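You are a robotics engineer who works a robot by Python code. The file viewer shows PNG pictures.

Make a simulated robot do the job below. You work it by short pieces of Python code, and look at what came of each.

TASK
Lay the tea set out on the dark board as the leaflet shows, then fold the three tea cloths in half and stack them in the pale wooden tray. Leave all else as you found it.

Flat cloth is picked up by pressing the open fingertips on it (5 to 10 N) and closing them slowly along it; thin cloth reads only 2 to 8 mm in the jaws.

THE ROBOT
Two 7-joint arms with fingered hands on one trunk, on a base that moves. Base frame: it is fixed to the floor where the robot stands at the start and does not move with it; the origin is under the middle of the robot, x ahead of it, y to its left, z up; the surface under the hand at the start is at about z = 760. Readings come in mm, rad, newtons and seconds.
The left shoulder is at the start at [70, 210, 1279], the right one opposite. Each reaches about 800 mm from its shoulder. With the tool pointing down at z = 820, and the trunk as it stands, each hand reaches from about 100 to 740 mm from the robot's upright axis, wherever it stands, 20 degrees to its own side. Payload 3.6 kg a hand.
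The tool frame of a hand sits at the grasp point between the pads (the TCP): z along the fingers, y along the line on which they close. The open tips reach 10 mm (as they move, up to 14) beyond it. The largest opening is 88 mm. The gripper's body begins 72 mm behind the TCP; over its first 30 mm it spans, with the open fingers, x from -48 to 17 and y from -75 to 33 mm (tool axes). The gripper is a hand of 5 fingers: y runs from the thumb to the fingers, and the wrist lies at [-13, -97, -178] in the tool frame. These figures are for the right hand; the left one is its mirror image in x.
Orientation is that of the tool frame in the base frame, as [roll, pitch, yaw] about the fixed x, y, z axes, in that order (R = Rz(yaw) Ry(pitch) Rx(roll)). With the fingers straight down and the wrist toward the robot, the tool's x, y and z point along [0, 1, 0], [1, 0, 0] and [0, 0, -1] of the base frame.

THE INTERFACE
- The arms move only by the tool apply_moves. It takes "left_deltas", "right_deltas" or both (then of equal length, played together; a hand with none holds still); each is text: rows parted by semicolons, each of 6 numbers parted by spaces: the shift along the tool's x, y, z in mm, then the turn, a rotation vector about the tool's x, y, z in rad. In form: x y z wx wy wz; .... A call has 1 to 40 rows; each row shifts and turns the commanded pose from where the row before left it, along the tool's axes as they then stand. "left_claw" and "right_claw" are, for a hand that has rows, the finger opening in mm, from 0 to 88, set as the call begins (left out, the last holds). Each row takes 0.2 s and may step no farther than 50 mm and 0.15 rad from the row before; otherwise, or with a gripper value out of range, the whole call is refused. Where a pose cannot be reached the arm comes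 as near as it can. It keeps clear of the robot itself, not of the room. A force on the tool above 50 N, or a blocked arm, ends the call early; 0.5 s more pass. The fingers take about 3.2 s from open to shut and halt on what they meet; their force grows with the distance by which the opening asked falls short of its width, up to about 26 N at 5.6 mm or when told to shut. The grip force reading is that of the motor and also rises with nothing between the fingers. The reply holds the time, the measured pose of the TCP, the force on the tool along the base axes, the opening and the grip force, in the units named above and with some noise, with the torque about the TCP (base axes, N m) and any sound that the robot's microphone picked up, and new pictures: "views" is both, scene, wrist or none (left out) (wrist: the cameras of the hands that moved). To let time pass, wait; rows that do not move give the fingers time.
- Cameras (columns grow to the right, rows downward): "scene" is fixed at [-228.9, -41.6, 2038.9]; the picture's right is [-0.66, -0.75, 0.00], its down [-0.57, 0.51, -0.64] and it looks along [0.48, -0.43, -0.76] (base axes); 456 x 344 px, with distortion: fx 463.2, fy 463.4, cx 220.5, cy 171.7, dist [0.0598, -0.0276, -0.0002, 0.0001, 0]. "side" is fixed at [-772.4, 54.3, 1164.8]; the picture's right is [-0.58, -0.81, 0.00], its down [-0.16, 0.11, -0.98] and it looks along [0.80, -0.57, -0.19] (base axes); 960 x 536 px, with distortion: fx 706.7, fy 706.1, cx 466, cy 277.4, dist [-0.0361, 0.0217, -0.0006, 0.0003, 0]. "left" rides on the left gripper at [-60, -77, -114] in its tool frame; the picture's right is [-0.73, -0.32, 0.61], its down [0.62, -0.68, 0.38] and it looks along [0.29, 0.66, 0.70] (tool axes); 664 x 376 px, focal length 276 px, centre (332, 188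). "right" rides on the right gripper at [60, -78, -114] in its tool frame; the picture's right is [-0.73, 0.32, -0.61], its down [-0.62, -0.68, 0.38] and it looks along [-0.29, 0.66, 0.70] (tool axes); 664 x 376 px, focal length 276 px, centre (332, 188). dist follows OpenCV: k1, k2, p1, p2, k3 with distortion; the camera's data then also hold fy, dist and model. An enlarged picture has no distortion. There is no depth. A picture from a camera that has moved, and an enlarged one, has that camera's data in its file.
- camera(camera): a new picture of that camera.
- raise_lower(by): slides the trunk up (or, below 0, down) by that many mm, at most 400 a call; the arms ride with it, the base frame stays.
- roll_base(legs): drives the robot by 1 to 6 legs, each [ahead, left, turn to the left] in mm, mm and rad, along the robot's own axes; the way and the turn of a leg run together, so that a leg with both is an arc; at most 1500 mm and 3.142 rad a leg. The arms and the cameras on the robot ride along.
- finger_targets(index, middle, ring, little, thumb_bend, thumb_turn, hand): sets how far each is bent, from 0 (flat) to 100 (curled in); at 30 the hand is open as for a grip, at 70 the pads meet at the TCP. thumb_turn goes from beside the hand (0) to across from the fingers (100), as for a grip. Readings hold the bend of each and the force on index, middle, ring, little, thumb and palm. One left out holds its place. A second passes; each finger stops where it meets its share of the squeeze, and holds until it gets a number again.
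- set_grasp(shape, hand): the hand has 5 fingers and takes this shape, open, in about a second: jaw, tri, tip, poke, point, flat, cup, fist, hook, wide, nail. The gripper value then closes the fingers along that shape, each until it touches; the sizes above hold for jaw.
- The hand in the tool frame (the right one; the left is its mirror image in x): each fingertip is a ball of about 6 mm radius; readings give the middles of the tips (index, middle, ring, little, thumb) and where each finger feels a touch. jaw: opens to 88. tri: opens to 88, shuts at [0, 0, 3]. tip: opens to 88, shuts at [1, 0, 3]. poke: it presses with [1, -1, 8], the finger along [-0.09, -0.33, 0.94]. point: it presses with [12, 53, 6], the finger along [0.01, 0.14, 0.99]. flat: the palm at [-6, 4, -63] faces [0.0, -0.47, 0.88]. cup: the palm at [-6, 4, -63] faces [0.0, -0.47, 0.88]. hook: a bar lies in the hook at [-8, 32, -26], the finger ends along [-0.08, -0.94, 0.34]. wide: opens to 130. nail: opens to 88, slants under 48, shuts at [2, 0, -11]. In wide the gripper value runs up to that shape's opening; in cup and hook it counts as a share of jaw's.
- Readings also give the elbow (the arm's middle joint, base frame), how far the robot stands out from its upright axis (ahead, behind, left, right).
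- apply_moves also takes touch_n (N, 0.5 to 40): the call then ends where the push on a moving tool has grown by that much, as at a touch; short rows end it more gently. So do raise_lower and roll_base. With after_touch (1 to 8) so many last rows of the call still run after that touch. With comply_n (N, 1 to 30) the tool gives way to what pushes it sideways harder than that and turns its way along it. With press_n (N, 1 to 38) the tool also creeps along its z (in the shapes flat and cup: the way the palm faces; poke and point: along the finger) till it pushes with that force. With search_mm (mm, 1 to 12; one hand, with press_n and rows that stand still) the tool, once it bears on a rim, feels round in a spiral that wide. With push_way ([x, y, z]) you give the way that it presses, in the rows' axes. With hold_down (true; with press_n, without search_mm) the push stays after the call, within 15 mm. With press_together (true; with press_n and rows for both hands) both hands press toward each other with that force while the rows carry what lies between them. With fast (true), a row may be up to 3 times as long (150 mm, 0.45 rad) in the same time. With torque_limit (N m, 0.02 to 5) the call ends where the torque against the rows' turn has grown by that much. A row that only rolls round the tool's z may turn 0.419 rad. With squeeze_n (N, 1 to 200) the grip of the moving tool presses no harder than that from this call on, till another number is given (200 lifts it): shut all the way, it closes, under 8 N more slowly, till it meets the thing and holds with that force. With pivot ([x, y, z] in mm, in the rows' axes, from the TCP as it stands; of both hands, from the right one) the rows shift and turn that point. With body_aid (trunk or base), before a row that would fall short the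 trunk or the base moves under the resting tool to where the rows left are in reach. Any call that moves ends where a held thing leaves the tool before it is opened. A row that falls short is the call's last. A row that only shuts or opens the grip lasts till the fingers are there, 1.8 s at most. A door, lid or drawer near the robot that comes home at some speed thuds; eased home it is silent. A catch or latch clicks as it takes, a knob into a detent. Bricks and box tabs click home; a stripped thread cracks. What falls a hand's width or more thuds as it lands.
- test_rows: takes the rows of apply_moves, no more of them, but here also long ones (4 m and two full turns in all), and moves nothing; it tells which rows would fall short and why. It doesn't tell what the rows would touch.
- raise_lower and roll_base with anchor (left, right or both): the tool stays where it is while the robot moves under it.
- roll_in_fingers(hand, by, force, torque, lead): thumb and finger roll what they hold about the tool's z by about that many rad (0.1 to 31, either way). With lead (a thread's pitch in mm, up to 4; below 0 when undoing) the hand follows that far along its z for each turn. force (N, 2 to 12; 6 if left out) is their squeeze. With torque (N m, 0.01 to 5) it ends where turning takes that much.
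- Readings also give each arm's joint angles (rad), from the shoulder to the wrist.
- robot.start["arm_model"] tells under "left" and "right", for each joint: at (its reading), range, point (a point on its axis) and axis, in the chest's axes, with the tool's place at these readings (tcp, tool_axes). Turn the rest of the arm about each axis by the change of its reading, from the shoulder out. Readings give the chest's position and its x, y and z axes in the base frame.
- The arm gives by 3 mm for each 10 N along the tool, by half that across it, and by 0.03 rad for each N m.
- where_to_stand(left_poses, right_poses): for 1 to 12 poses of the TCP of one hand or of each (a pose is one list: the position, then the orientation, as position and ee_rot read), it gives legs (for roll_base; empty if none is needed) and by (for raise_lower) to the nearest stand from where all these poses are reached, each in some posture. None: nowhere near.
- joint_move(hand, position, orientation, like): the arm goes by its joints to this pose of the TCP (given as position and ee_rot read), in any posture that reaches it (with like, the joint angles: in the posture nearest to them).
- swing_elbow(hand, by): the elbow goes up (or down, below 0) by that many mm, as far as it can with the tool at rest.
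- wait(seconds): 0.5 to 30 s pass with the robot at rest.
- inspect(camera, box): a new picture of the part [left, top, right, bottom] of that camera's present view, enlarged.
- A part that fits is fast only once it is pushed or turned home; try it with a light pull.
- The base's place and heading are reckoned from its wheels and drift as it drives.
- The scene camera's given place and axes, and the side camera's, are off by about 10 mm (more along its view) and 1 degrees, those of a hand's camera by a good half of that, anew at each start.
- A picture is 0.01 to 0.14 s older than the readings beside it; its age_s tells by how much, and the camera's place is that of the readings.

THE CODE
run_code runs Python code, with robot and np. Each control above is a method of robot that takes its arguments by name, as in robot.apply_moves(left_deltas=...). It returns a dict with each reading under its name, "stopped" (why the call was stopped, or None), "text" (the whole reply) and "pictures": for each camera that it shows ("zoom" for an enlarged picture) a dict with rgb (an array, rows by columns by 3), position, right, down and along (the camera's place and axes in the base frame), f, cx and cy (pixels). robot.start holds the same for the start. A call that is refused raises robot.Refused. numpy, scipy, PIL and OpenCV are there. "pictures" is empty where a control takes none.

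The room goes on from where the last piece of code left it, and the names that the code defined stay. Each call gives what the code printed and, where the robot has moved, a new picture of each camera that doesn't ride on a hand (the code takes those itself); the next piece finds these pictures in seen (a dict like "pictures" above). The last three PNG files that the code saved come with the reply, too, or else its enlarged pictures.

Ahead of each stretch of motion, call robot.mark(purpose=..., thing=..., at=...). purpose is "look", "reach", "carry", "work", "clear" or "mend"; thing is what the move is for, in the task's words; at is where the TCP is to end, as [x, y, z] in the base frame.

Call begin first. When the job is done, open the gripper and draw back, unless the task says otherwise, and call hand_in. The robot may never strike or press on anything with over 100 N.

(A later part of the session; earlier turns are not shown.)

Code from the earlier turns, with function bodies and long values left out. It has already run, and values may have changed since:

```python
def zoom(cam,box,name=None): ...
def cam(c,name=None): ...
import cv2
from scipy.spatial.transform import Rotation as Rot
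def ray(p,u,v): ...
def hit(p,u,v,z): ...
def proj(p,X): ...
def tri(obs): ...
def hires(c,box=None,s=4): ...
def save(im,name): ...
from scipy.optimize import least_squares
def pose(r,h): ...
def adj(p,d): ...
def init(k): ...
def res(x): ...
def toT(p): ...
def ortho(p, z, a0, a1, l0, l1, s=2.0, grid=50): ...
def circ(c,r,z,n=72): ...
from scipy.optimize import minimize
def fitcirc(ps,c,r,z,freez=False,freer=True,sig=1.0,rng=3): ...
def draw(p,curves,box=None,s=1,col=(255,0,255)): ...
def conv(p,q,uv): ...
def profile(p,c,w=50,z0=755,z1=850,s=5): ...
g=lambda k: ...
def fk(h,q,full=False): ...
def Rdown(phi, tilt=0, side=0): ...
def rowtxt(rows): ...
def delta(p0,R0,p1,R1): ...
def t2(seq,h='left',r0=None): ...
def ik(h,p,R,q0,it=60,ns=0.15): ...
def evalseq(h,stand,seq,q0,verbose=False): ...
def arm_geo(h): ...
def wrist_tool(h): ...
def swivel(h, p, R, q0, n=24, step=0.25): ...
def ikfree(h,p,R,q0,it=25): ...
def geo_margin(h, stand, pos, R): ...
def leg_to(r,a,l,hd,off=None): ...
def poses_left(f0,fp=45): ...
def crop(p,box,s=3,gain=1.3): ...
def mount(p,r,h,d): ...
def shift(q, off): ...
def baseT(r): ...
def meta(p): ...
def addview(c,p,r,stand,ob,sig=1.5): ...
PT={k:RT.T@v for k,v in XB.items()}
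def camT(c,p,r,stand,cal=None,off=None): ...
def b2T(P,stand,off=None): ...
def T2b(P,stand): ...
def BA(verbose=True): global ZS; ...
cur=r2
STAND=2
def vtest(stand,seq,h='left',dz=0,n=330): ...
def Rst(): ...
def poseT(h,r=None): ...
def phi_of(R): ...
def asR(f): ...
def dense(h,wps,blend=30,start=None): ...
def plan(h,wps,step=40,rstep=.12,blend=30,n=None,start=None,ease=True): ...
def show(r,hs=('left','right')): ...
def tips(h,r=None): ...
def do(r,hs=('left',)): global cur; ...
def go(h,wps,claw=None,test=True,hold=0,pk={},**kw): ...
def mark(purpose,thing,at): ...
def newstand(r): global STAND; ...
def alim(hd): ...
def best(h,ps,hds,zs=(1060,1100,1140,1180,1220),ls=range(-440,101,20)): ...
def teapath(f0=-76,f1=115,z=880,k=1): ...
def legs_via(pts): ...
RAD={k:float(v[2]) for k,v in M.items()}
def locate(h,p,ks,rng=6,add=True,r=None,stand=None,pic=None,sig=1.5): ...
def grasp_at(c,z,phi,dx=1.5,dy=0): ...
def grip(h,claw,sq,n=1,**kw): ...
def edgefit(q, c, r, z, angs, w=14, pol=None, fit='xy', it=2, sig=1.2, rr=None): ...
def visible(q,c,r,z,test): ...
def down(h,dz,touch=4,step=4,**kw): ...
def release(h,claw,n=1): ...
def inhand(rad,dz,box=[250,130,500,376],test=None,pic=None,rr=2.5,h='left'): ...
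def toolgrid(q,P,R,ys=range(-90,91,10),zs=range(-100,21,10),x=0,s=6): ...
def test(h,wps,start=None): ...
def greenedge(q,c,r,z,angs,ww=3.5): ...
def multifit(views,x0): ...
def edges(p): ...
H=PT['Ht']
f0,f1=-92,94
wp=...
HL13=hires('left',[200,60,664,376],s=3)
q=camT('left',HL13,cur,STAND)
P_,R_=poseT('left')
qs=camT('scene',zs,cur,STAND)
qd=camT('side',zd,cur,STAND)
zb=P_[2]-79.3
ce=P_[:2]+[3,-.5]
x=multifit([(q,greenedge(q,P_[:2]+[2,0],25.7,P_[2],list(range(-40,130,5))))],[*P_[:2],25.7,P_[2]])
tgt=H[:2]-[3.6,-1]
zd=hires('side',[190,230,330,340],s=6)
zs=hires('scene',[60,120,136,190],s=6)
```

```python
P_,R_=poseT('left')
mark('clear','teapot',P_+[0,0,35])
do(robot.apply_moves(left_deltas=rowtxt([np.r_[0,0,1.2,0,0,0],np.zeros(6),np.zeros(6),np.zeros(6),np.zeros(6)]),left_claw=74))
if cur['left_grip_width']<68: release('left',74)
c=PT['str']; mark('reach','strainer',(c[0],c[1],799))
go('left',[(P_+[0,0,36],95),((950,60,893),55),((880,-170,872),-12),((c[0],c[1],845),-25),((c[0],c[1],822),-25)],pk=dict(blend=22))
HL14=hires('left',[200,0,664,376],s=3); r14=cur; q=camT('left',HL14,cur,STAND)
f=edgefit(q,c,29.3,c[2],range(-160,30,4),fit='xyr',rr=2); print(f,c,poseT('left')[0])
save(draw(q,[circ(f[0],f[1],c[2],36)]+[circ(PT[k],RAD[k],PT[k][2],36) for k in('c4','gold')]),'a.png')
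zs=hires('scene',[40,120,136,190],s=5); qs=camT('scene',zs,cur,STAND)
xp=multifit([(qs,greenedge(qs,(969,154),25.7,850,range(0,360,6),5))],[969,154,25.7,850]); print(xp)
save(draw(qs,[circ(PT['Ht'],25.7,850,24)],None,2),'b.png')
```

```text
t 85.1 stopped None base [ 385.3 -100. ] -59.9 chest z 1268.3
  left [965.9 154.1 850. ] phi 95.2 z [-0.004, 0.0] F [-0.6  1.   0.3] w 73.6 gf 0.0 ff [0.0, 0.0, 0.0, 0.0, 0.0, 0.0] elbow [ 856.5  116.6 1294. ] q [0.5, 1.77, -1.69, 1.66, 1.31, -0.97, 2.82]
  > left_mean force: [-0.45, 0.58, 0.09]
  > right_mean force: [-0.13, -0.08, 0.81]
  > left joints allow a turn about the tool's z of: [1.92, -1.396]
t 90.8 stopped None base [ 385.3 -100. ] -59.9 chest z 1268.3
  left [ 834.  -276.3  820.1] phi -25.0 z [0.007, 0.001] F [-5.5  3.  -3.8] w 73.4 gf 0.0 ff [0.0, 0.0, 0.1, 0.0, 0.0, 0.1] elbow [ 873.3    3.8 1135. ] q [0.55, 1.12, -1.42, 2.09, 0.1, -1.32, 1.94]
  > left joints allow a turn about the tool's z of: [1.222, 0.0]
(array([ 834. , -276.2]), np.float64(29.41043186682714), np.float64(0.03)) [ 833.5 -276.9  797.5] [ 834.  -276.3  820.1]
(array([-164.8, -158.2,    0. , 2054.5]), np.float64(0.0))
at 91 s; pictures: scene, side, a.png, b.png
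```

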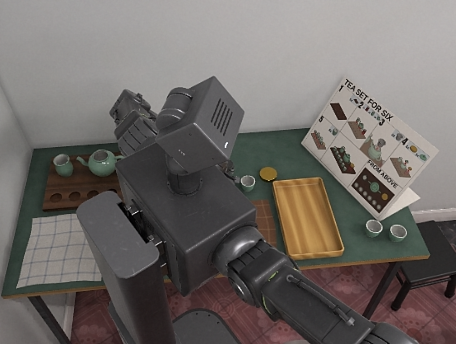

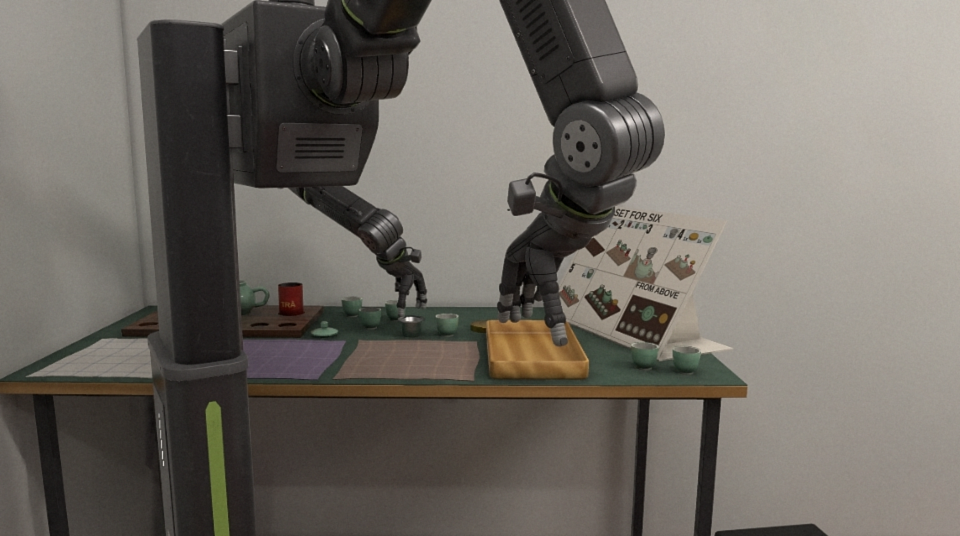

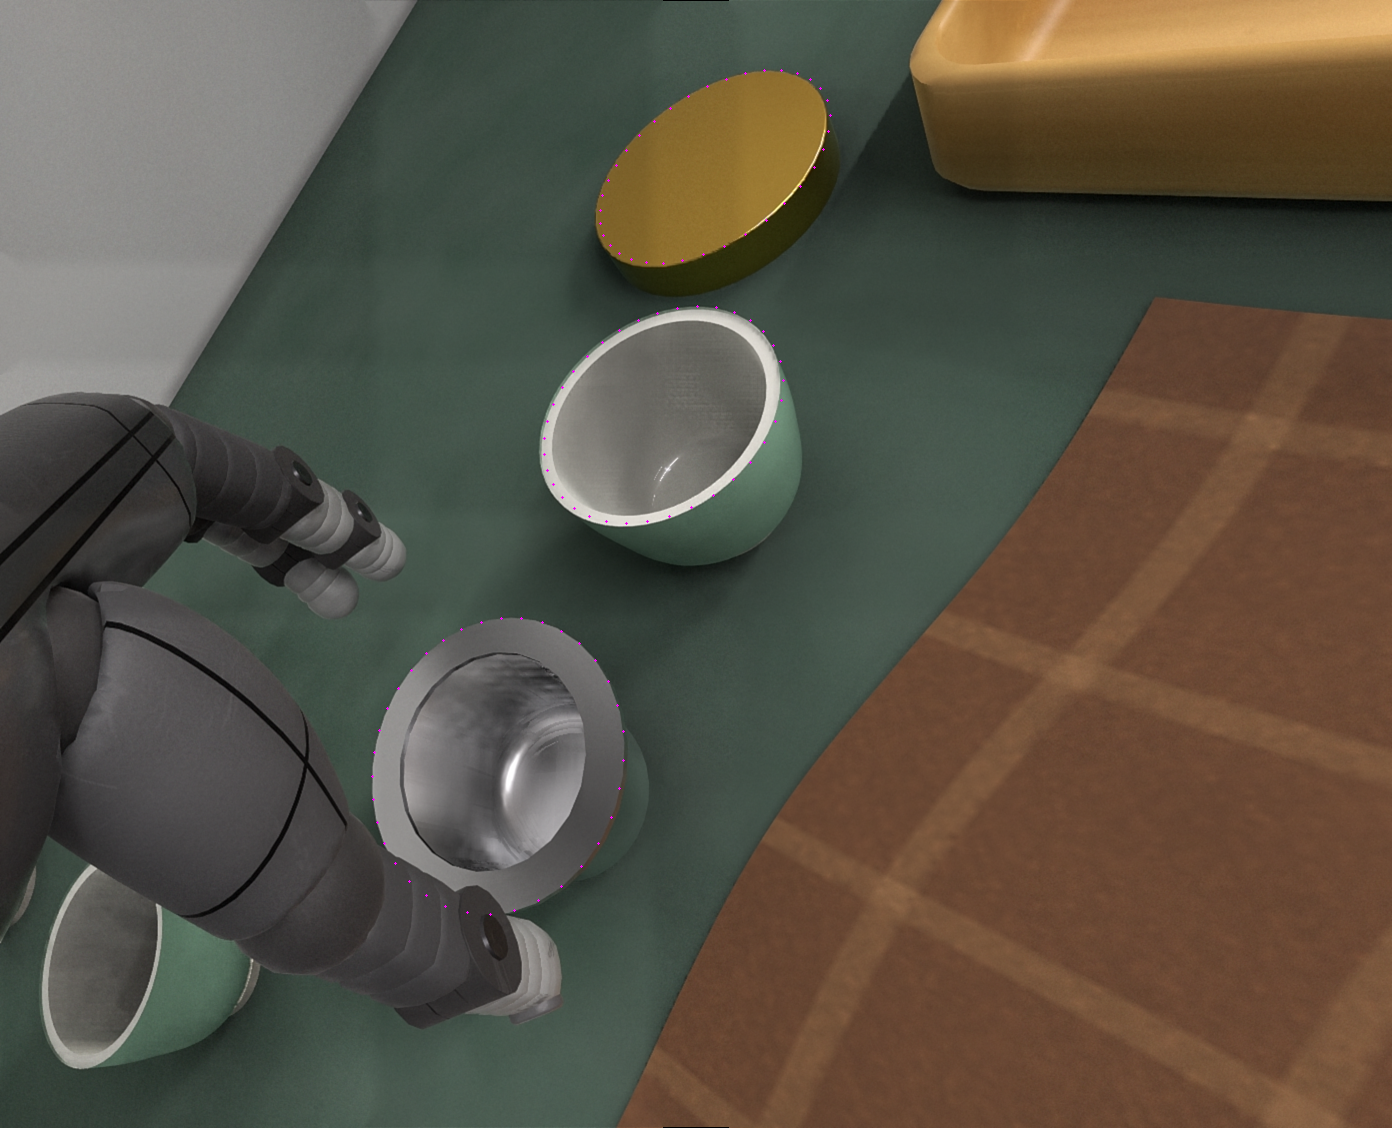

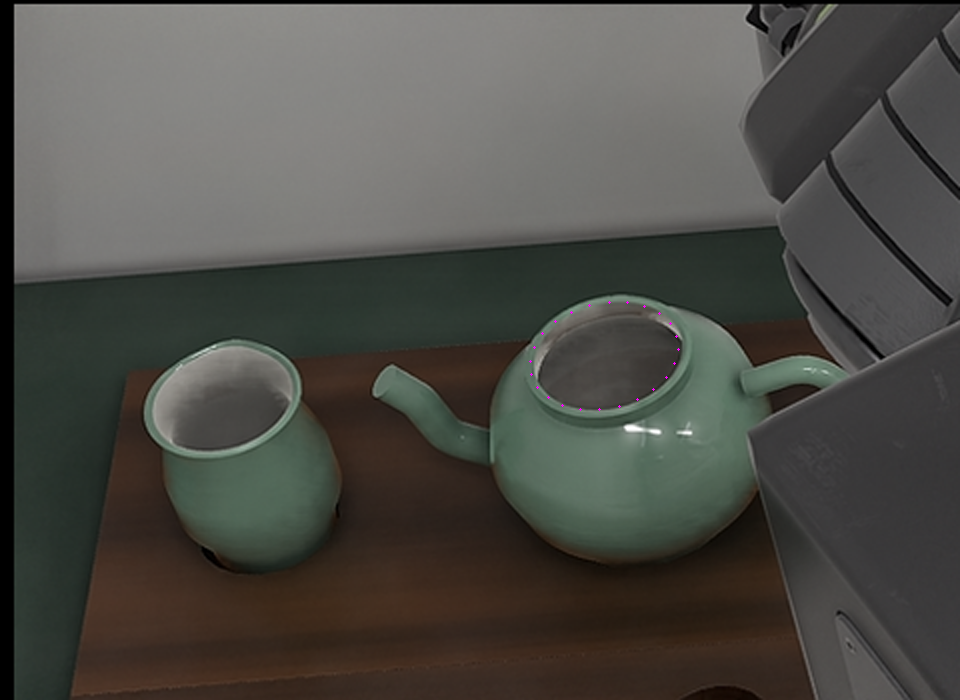

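```python
cs_=f[0].copy()
go('left',[((*cs_,799.3),-25)],pk=dict(step=10))
zd=hires('side',[385,295,440,345],s=6); qd=camT('side',zd,cur,STAND); P_,R_=poseT('left'); print(P_+tips('left')@R_.T)
save(draw(qd,[circ(cs_,29.3,797.2,36),P_+tips('left')@R_.T],None,3.5),'a.png')
```

```text
t 91.9 stopped None base [ 385.3 -100. ] -59.9 chest z 1268.3
  left [ 833.5 -276.   799.8] phi -25.0 z [-0.004, 0.004] F [-5.5  4.  -5.1] w 73.4 gf 0.1 ff [0.0, 0.0, 0.0, 0.1, 0.1, 0.0] elbow [ 869.3    0.8 1126. ] q [0.53, 1.09, -1.42, 2.02, 0.08, -1.28, 1.95]
  > left joints allow a turn about the tool's z of: [1.571, -0.175]
[[ 868.9 -300.5  795.3]
 [ 875.  -288.2  797. ]
 [ 837.  -254.6  846.9]
 [ 840.1 -245.3  852.4]
 [ 794.6 -258.2  798. ]]
at 92 s; pictures: scene, side, a.png
```

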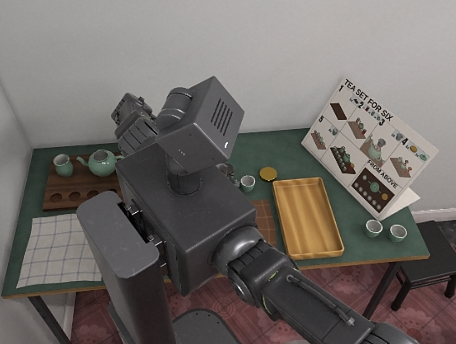

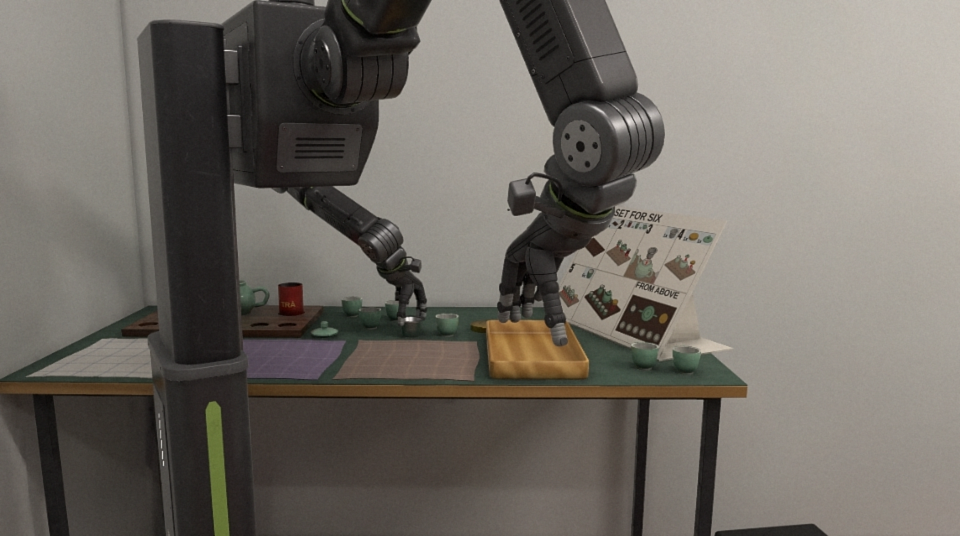

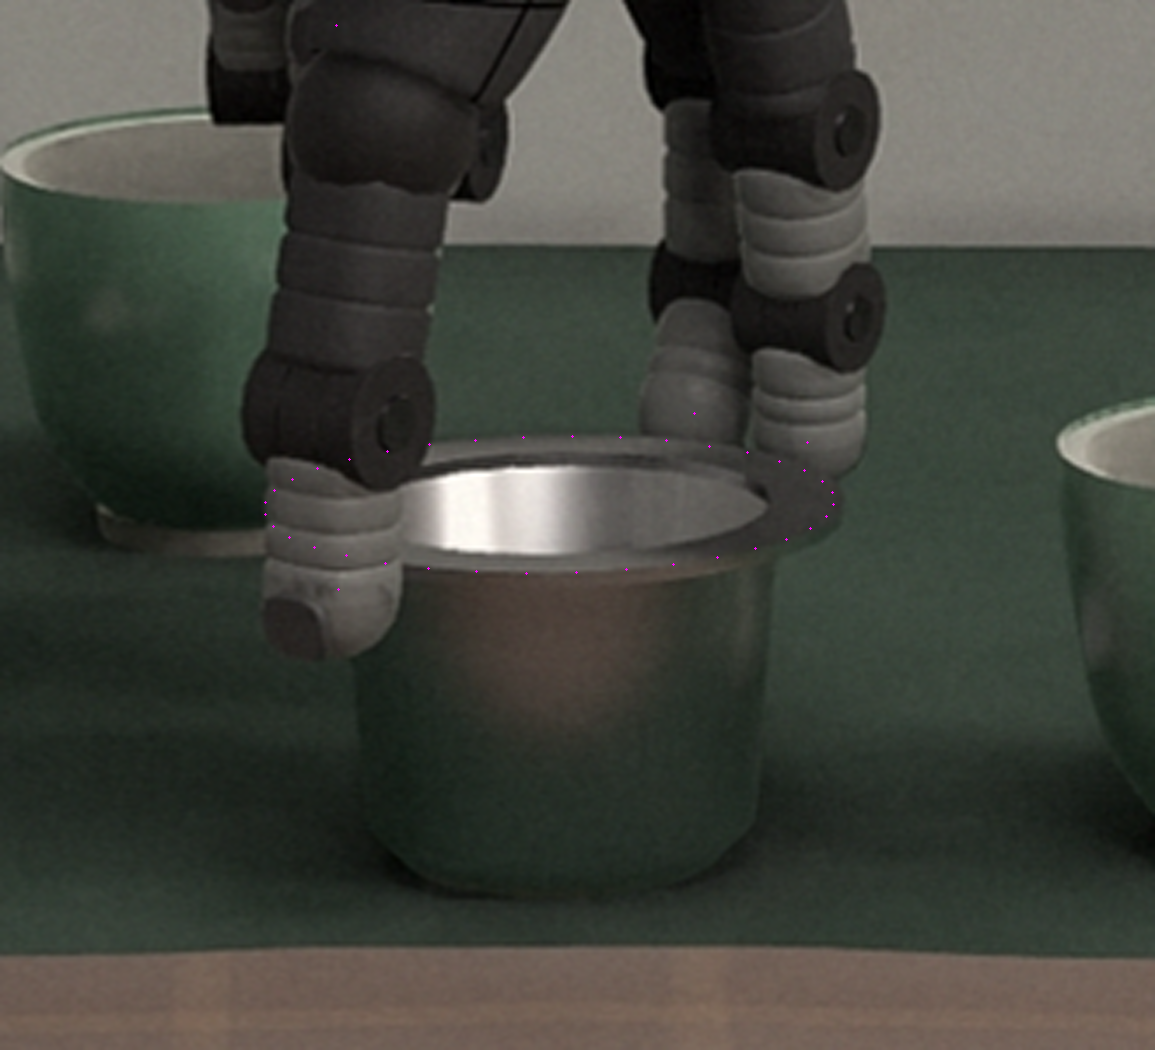

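```python
do(robot.apply_moves(left_deltas=rowtxt([np.r_[0,0,1.3,0,0,0]]+[np.zeros(6)]*4),left_claw=45,squeeze_n=6))
for i in range(3):
    if min(np.array(cur['left_finger forces'])[[0,1,4]])>1.5: break
    grip('left',45,6,n=2)
print(tips('left')); zg=poseT('left')[0][2]
o=inhand(29.4,797.2-zg,pic='a.png')
zd=hires('side',[385,295,440,345],s=6); save(cv2.resize(zd['rgb'],None,fx=3,fy=3,interpolation=cv2.INTER_CUBIC),'b.png')
```

```text
t 93.4 stopped None base [ 385.3 -100. ] -59.9 chest z 1268.3
  left [ 833.5 -276.   798.4] phi -25.0 z [-0.004, 0.004] F [-5.2  3.8 -4.6] w 41.4 gf 2.5 ff [3.5, 0.2, 0.0, 0.0, 3.8, 0.0] elbow [ 869.3    0.8 1125. ] q [0.52, 1.09, -1.42, 2.02, 0.08, -1.28, 1.95]
  > left_mean force: [-1.89, 6.33, -4.49]
  > left_touch: [[-8.2, 29.5, -10.1], [5.5, 25.1, -3.3], -, -, [-0.7, -25.0, -8.9]]
  > right_mean force: [-0.49, -0.41, 0.7]
  > left joints allow a turn about the tool's z of: [1.571, -0.175]
t 94.3 stopped None base [ 385.3 -100. ] -59.9 chest z 1268.3
  left [ 833.5 -276.   798.4] phi -25.0 z [-0.004, 0.004] F [-5.2  3.9 -4.1] w 42.3 gf 0.3 ff [1.1, 0.0, 0.0, 0.0, 1.1, 0.0] elbow [ 869.3    0.8 1125. ] q [0.52, 1.09, -1.42, 2.02, 0.08, -1.28, 1.95]
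  > left_mean force: [-1.88, 6.26, -4.44]
  > left_touch: [[-7.6, 29.2, -10.0], -, -, -, [-0.5, -27.0, -12.8]]
  > right_mean force: [-0.18, -0.38, 0.76]
  > left joints allow a turn about the tool's z of: [1.571, -0.175]
t 94.8 stopped None base [ 385.3 -100. ] -59.9 chest z 1268.3
  left [ 833.5 -276.   798.4] phi -25.0 z [-0.004, 0.004] F [-5.2  4.  -4.2] w 42.3 gf 0.6 ff [1.1, 0.0, 0.0, 0.0, 1.2, 0.0] elbow [ 869.3    0.8 1125. ] q [0.52, 1.09, -1.42, 2.02, 0.08, -1.28, 1.95]
  > left_mean force: [-1.83, 6.27, -4.37]
  > left_touch: [[-8.2, 30.0, -9.9], -, -, -, [-1.7, -26.7, -11.5]]
  > right_mean force: [-0.07, -0.34, 0.68]
  > left joints allow a turn about the tool's z of: [1.571, -0.175]
t 95.3 stopped None base [ 385.3 -100. ] -59.9 chest z 1268.3
  left [ 833.5 -276.   798.4] phi -25.0 z [-0.004, 0.004] F [-5.3  4.2 -4.2] w 42.6 gf 0.1 ff [0.9, 0.0, 0.0, 0.0, 1.0, 0.0] elbow [ 869.3    0.8 1125. ] q [0.52, 1.09, -1.42, 2.02, 0.08, -1.28, 1.95]
  > left_mean force: [-1.84, 6.29, -4.21]
  > left_touch: [[-7.3, 29.2, -10.1], -, -, -, [-1.2, -27.1, -12.1]]
  > right_mean force: [-0.09, -0.33, 0.57]
  > left joints allow a turn about the tool's z of: [1.571, -0.175]
[[ -6.7  29.7   2.5]
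 [  7.4  26.3   3.1]
 [ 20.1  -5.1 -47.1]
 [ 30.8  -6.4 -53. ]
 [ -1.  -26.8   1.9]]
in hand: centre [ 833.5 -273. ] r 33.4 err 0.6 tool xy [ 2.7 -1.3]
at 95 s; pictures: scene, side, a.png, b.png
```

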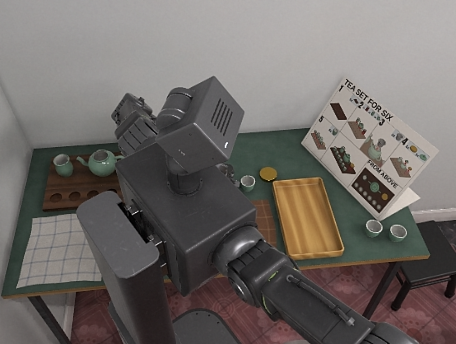

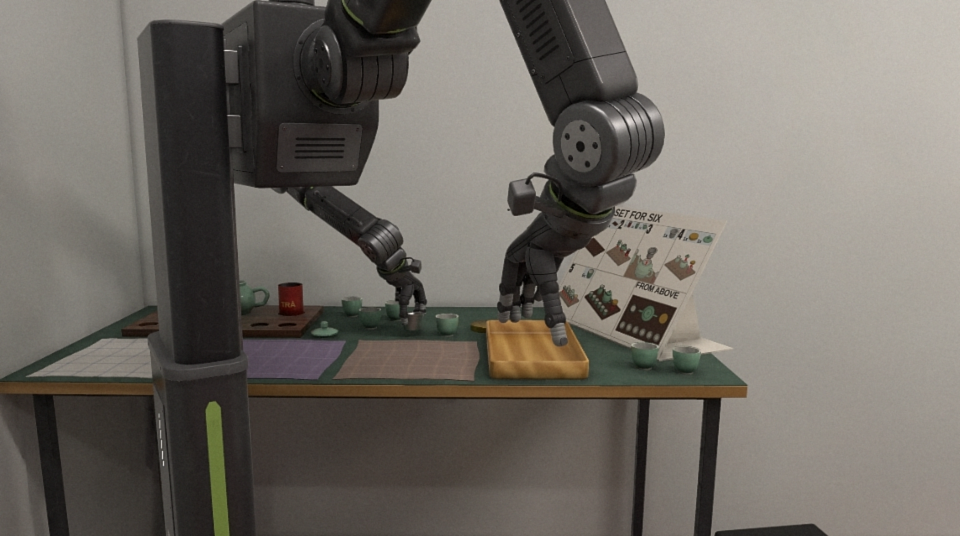

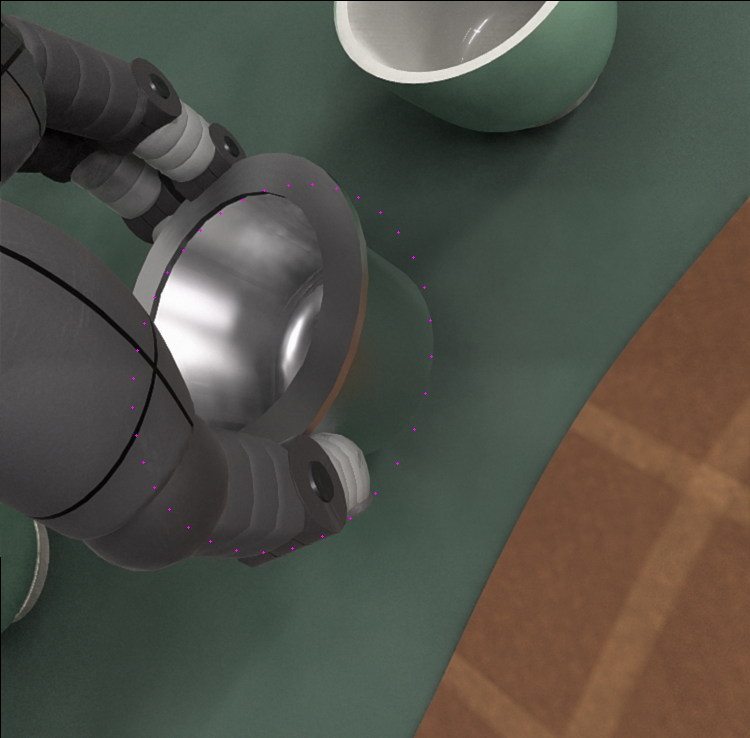

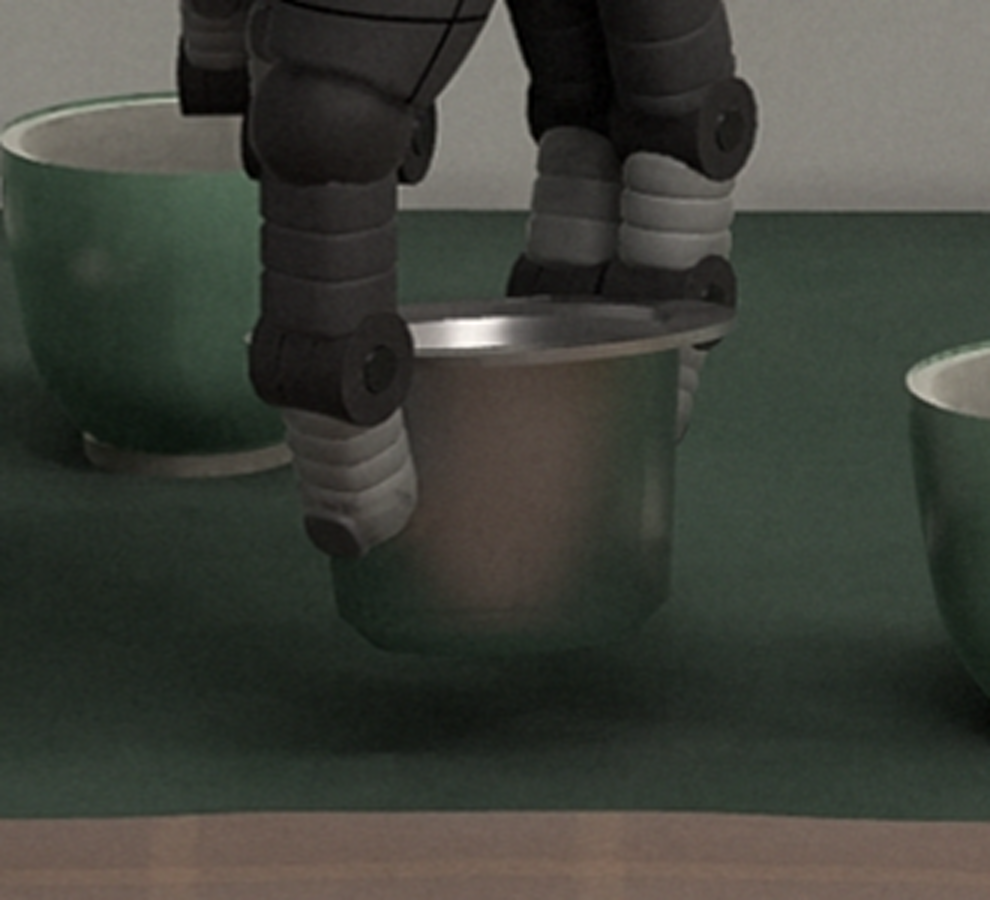

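```python
grip('left',32,5,n=3); print(tips('left'))
HL15=hires('left',[250,130,500,376],s=4); r15=cur; q=camT('left',HL15,cur,STAND); save(HL15,'a.png')
zd=hires('side',[385,295,440,345],s=6); qd=camT('side',zd,cur,STAND); save(crop(zd,[0,0,330,300],3,1.8),'b.png')
```

```text
t 96.4 stopped None base [ 385.3 -100. ] -59.9 chest z 1268.3
  left [ 833.5 -276.   798.4] phi -25.0 z [-0.004, 0.004] F [-4.8  3.8 -4.4] w 40.0 gf 4.7 ff [3.8, 0.8, 0.0, 0.0, 4.8, 0.0] elbow [ 869.3    0.8 1125. ] q [0.52, 1.09, -1.42, 2.02, 0.08, -1.28, 1.95]
  > left_mean force: [-1.85, 6.3, -4.21]
  > left_touch: [[-7.5, 28.7, -9.8], [5.4, 21.7, 0.0], -, -, [-0.3, -24.1, -6.4]]
  > right_mean force: [-0.14, -0.25, 0.48]
  > left joints allow a turn about the tool's z of: [1.571, -0.175]
[[ -7.1  26.6   3.4]
 [  7.6  25.2   3.2]
 [ 21.   -4.5 -53.1]
 [ 30.6  -5.3 -57.6]
 [  0.1 -25.1   2. ]]
at 96 s; pictures: scene, side, a.png, b.png
```

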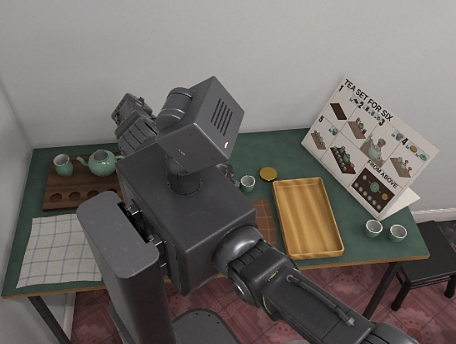

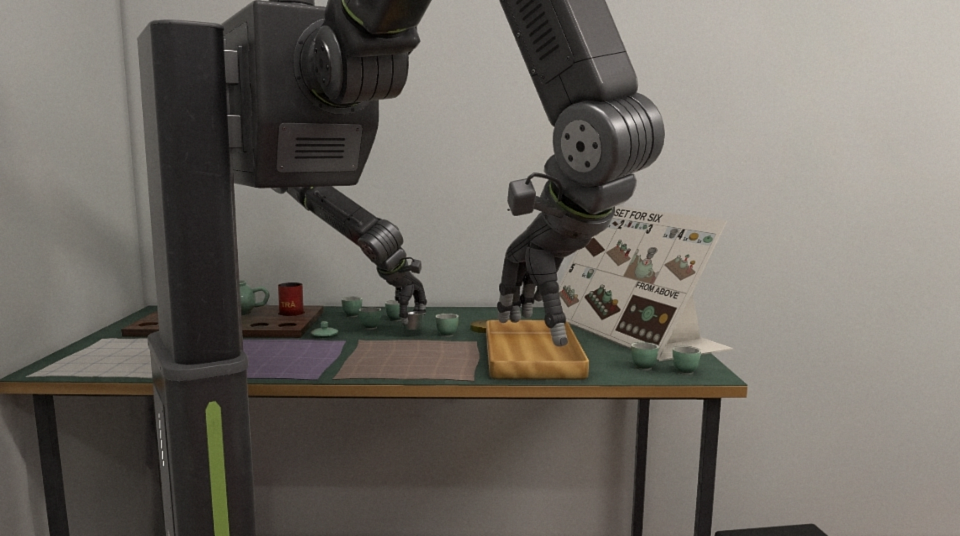

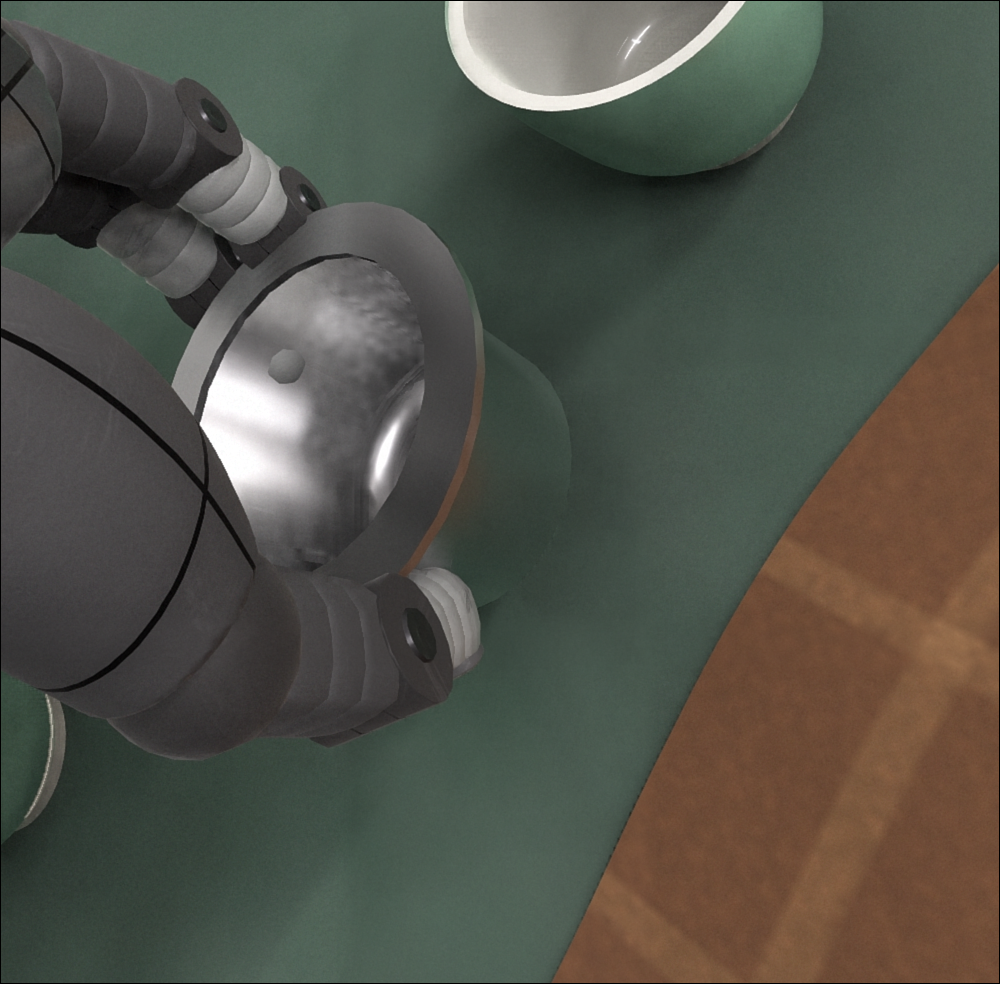

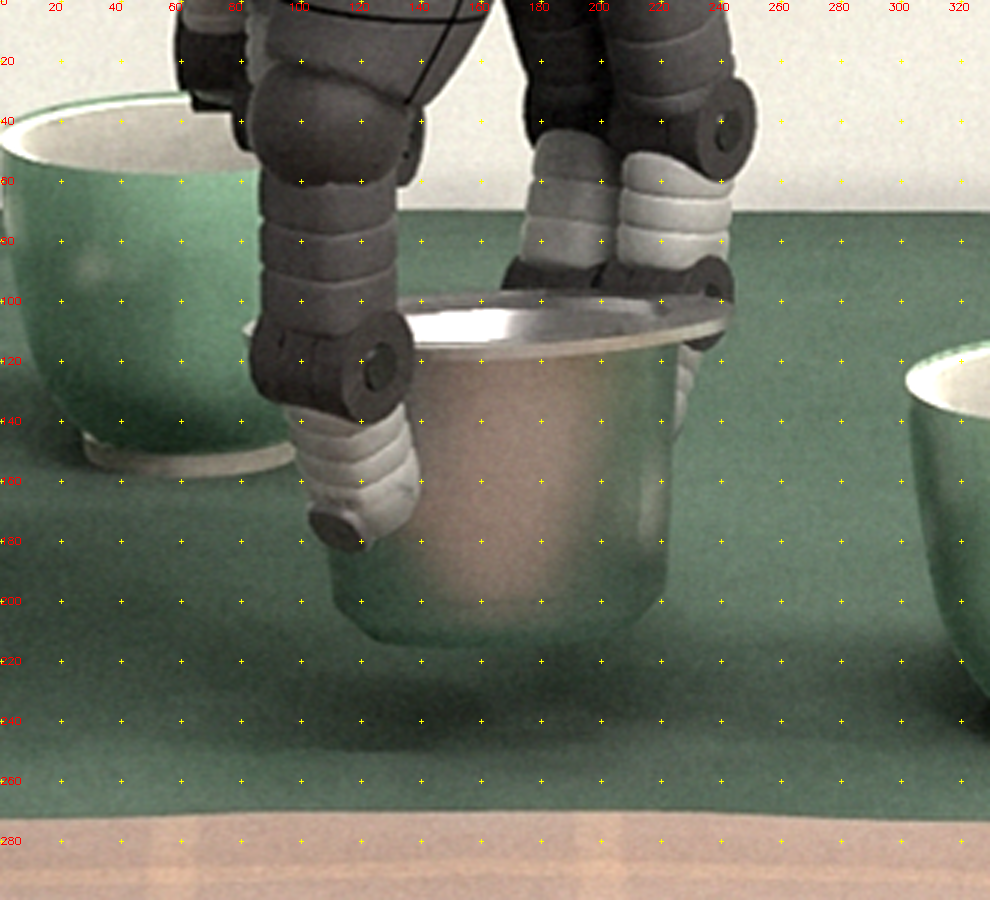

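```python
def tcirc(x,r,n=360,dz=0):
    R=Rot.from_rotvec([x[3],x[4],0]).as_matrix(); return x[:3]+circ((0,0),r,dz,n)@R.T
def fit_tilt(views,r,x0):
    def res(x):
        out=[]
        for q_,uv,w in views:
            c=proj(q_,tcirc(x,r,1440)); out+=[w*np.min(np.linalg.norm(c-np.array(p),axis=1)) for p in uv]
        return np.array(out)
    s=least_squares(res,x0,loss='soft_l1',x_scale=[1,1,1,.02,.02],diff_step=None,jac='3-point'); 
    o=minimize(lambda x:np.sqrt(1+res(x)**2).sum(),s.x,method='Nelder-Mead',options=dict(maxiter=600,initial_simplex=np.vstack([s.x,s.x+np.diag([.5,.5,.5,.02,.02])])))
    return o.x,np.round(res(o.x),1)
P_,R_=poseT('left')
x,e=fit_tilt([(q,[(175,385),(200,322),(240,275),(290,230),(325,209),(358,203),(400,210),(435,235),(463,285),(476,335),(476,390),(465,450),(440,510),(405,565)],.5),(qd,[(81,110),(243,103),(165,97),(200,96.5),(160,115),(200,112.5)],1)],29.3,np.r_[P_[:2],P_[2]+13,0.03,0.1])
print(x[:3]-P_,np.degrees(x[3:]),e)
Rs=Rot.from_rotvec([x[3],x[4],0]).as_matrix()
S_in=(R_.T@(x[:3]-P_),R_.T@Rs[:,2]); print('flange in tool',S_in[0],S_in[1].round(3).tolist())
save(np.hstack([draw(q,[tcirc(x,29.3,36),tcirc(x,20.5,36,-32)],[100,150,650,700],1.5),draw(qd,[tcirc(x,29.3,36),tcirc(x,20.5,36,-32),tcirc(x,15,36,-38)],[60,60,260,225],5)]),'a.png')
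```

```text
[ 2.2 -1.4 12.3] [-1.9  7. ] [0.7 1.1 1.5 1.  0.8 0.5 0.1 0.7 1.6 0.4 0.2 0.5 0.2 0.1 1.1 1.8 0.2 0.3 0.3 0.4]
flange in tool [ -0.3   2.6 -12.3] [0.084, 0.091, -0.992]
at 96 s; pictures: a.png
```

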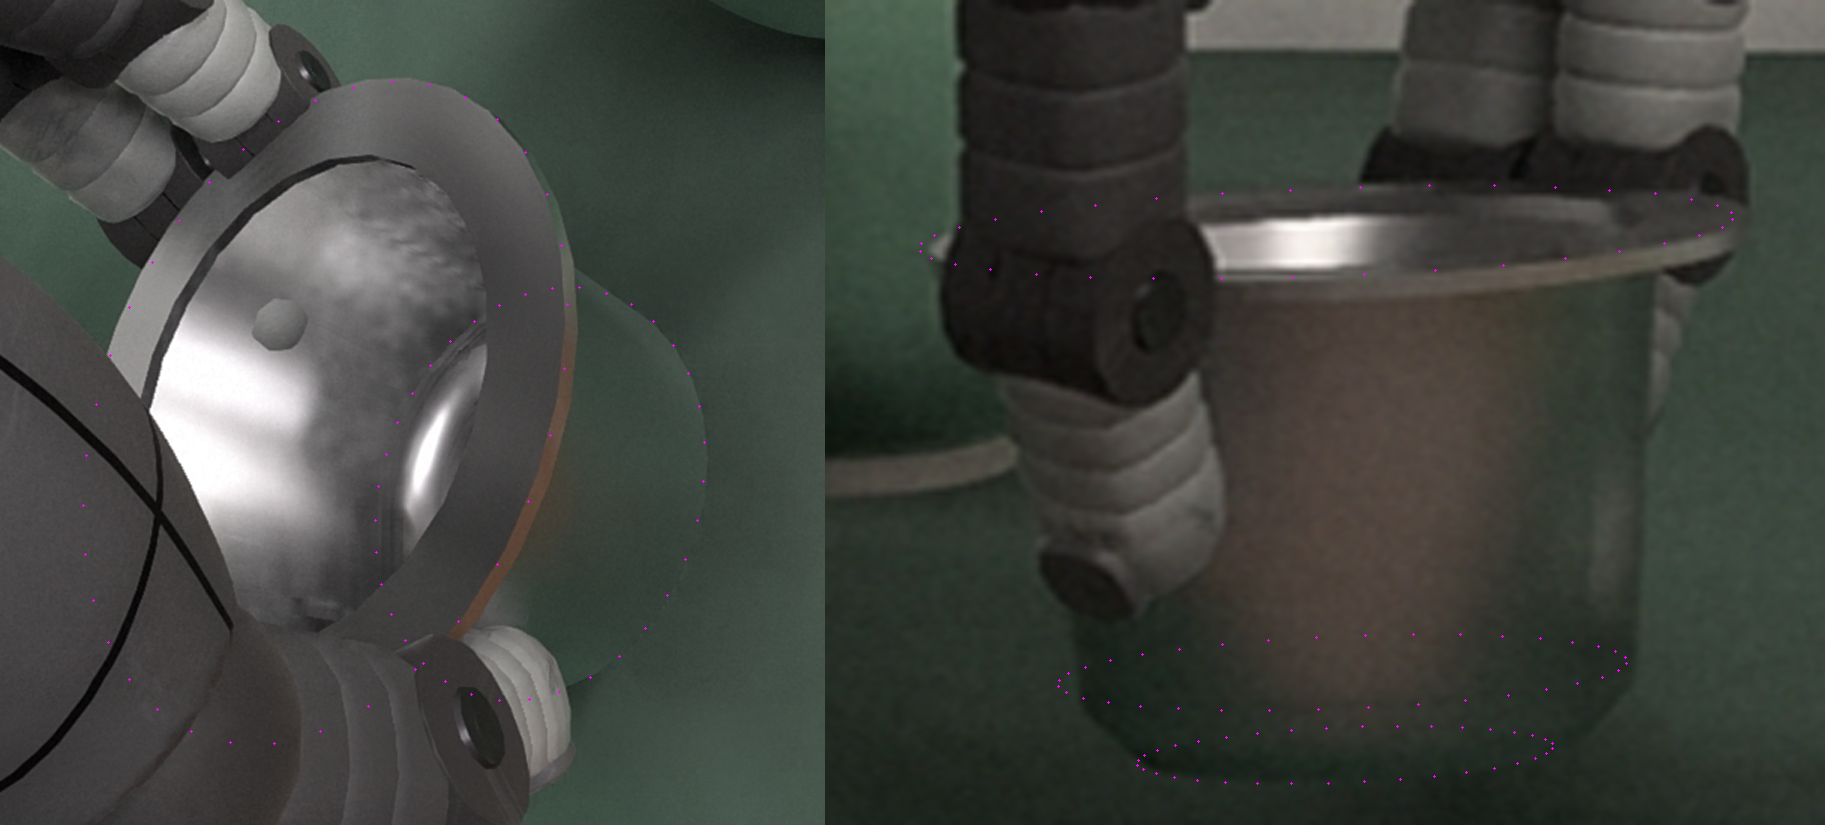

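```python
def level(phi,up):
    R=Rdown(phi); u=R@up; ax=np.cross(u,[0,0,1.]); return Rot.from_rotvec(ax/np.linalg.norm(ax)*np.arcsin(np.linalg.norm(ax))).as_matrix()@R
Rl=level(20,S_in[1]); potc=np.array([969.5,153.2])
def at_flange(z,c=None): return np.r_[potc if c is None else c,z]-Rl@S_in[0]
mark('carry','strainer',at_flange(875))
wp=[((*cs_,850),-25),((900,-120,892),-8),((960,110,905),level(16,S_in[1])),(at_flange(912),Rl),(at_flange(897),Rl)]
print(test('left',wp+[(at_flange(858),Rl)]))
go('left',wp,pk=dict(blend=25))
HL16=hires('left',[250,130,500,376],s=4); r16=cur; q=camT('left',HL16,cur,STAND); P_,R_=poseT('left')
def fl(P,R): u=R@S_in[1]; return np.r_[P+R@S_in[0],-u[1],u[0]]
x=fl(P_,R_); print(x[:3],x[3:].round(3).tolist())
save(draw(q,[tcirc(x,29.3,36),tcirc(x,20.5,36,-32),circ(potc,25.7,850.3,36)]),'a.png')
zs=hires('scene',[60,120,136,190],s=6); qs=camT('scene',zs,cur,STAND)
save(draw(qs,[tcirc(x,29.3,24),tcirc(x,20.5,24,-32),circ(potc,25.7,850.3,24)],[100,80,380,330],3.5),'b.png')
```

```text
every row is in reach
t 100.5 stopped None base [ 385.3 -100. ] -59.9 chest z 1267.5
  left [968.5 154.2 883.5] phi 19.8 z [0.059, 0.107] F [-3.2  0.8 -2.5] w 40.0 gf 5.3 ff [4.0, 1.3, 0.0, 0.0, 5.2, 0.1] elbow [ 829.4  140.1 1342. ] q [0.5, 1.96, -1.95, 1.98, -0.07, -0.79, 2.81]
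  > left_touch: [[-7.0, 28.3, -10.5], [5.3, 21.6, 0.2], -, -, [-0.7, -24.6, -7.7]]
  > left joints allow a turn about the tool's z of: [0.698, -1.571]
[970.3 153.4 895.9] [-0.003, -0.002]
at 100 s; pictures: scene, side, a.png, b.png
```

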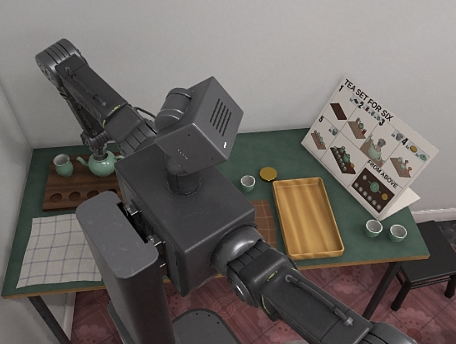

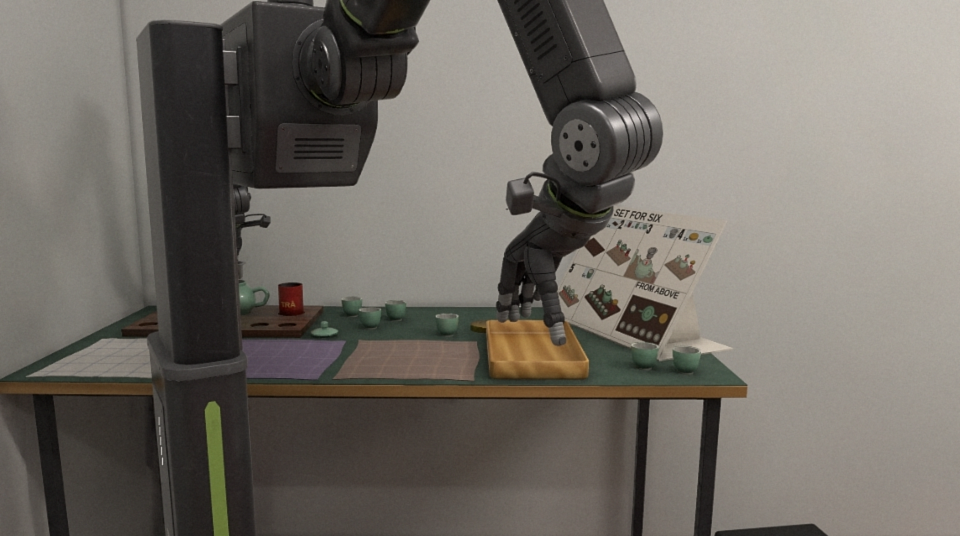

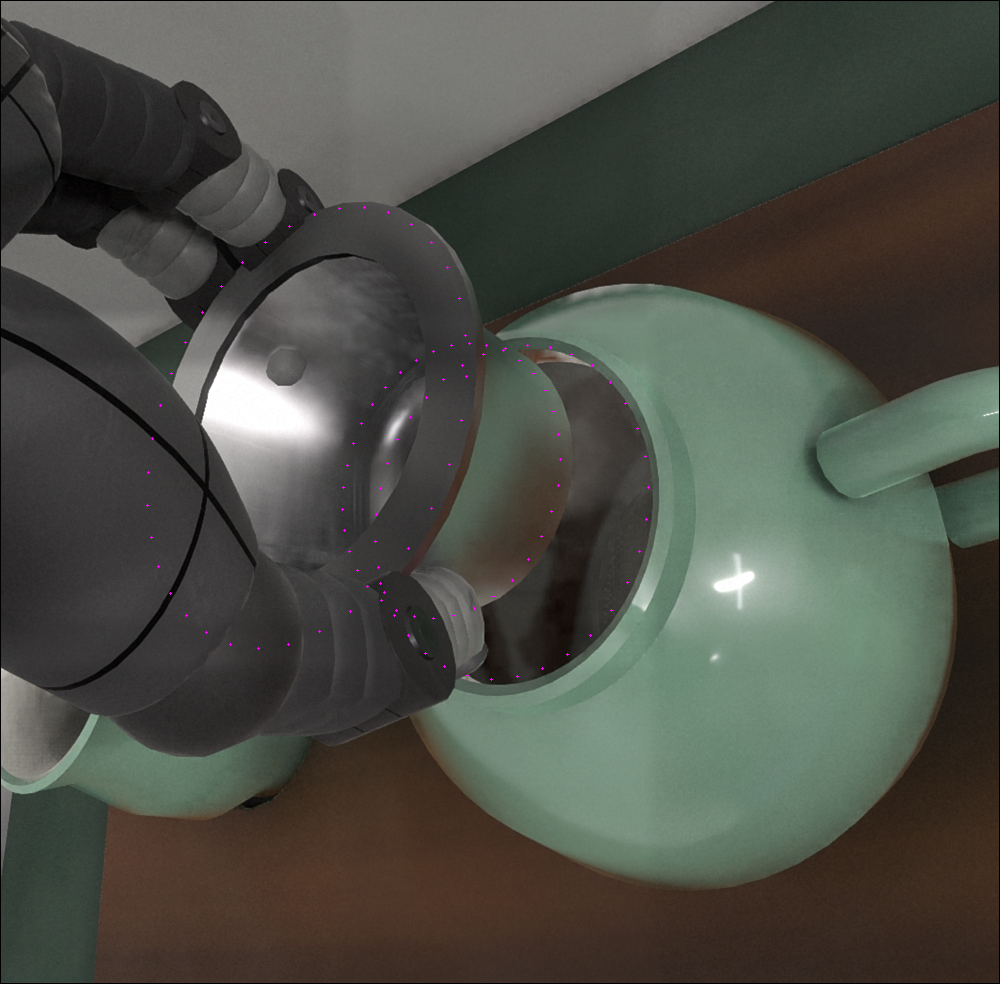

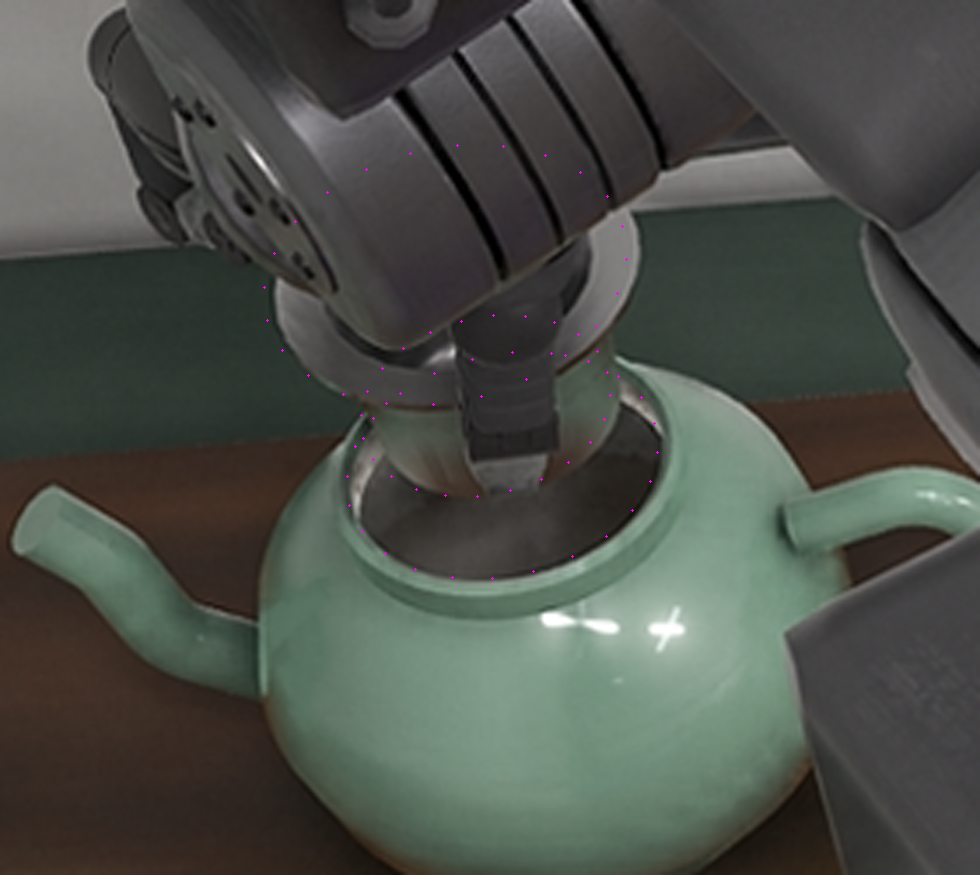

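```python
go('left',[(at_flange(876.3,potc+[-.3,0]),Rl)],pk=dict(step=7))
P_,R_=poseT('left'); dn=lambda d:np.r_[R_.T@np.array([0,0,-d]),0,0,0]
do(robot.apply_moves(left_deltas=rowtxt([dn(0),dn(.5),dn(1),dn(1.5)]),left_claw=52,touch_n=3)); print(tips('left'))
save(hires('left',[250,130,500,376],s=3),'a.png')
```

```text
t 101.8 stopped None base [ 385.3 -100. ] -59.9 chest z 1267.5
  left [967.2 153.9 863.4] phi 19.7 z [0.06, 0.106] F [-3.5  1.3 -2.4] w 40.0 gf 5.2 ff [4.1, 1.3, 0.0, 0.1, 5.2, 0.0] elbow [ 837.3  136.  1323. ] q [0.51, 1.89, -1.99, 1.93, -0.09, -0.81, 2.85]
  > left_touch: [[-6.8, 29.9, -9.6], [4.9, 21.4, 0.6], -, -, [-1.6, -24.1, -7.7]]
  > left joints allow a turn about the tool's z of: [0.873, -1.571]
t 103.8 stopped None base [ 385.3 -100. ] -59.9 chest z 1267.5
  left [967.2 153.6 859.8] phi 19.8 z [0.059, 0.107] F [-0.2  0.2  0.7] w 50.1 gf 0.1 ff [0.1, 0.0, 0.0, 0.0, 0.7, 0.0] elbow [ 839.3  135.  1320. ] q [0.51, 1.87, -1.99, 1.92, -0.09, -0.81, 2.86]
  > left_touch: [-, -, -, -, [-0.6, -27.0, 6.3]]
  > left joints allow a turn about the tool's z of: [0.873, -1.571]
[[ -6.9  33.7   2.8]
 [  7.1  30.1   3. ]
 [ 20.7  -3.9 -53.7]
 [ 30.7  -5.  -58.6]
 [  0.1 -32.2   1.6]]
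at 104 s; pictures: scene, side, a.png
```

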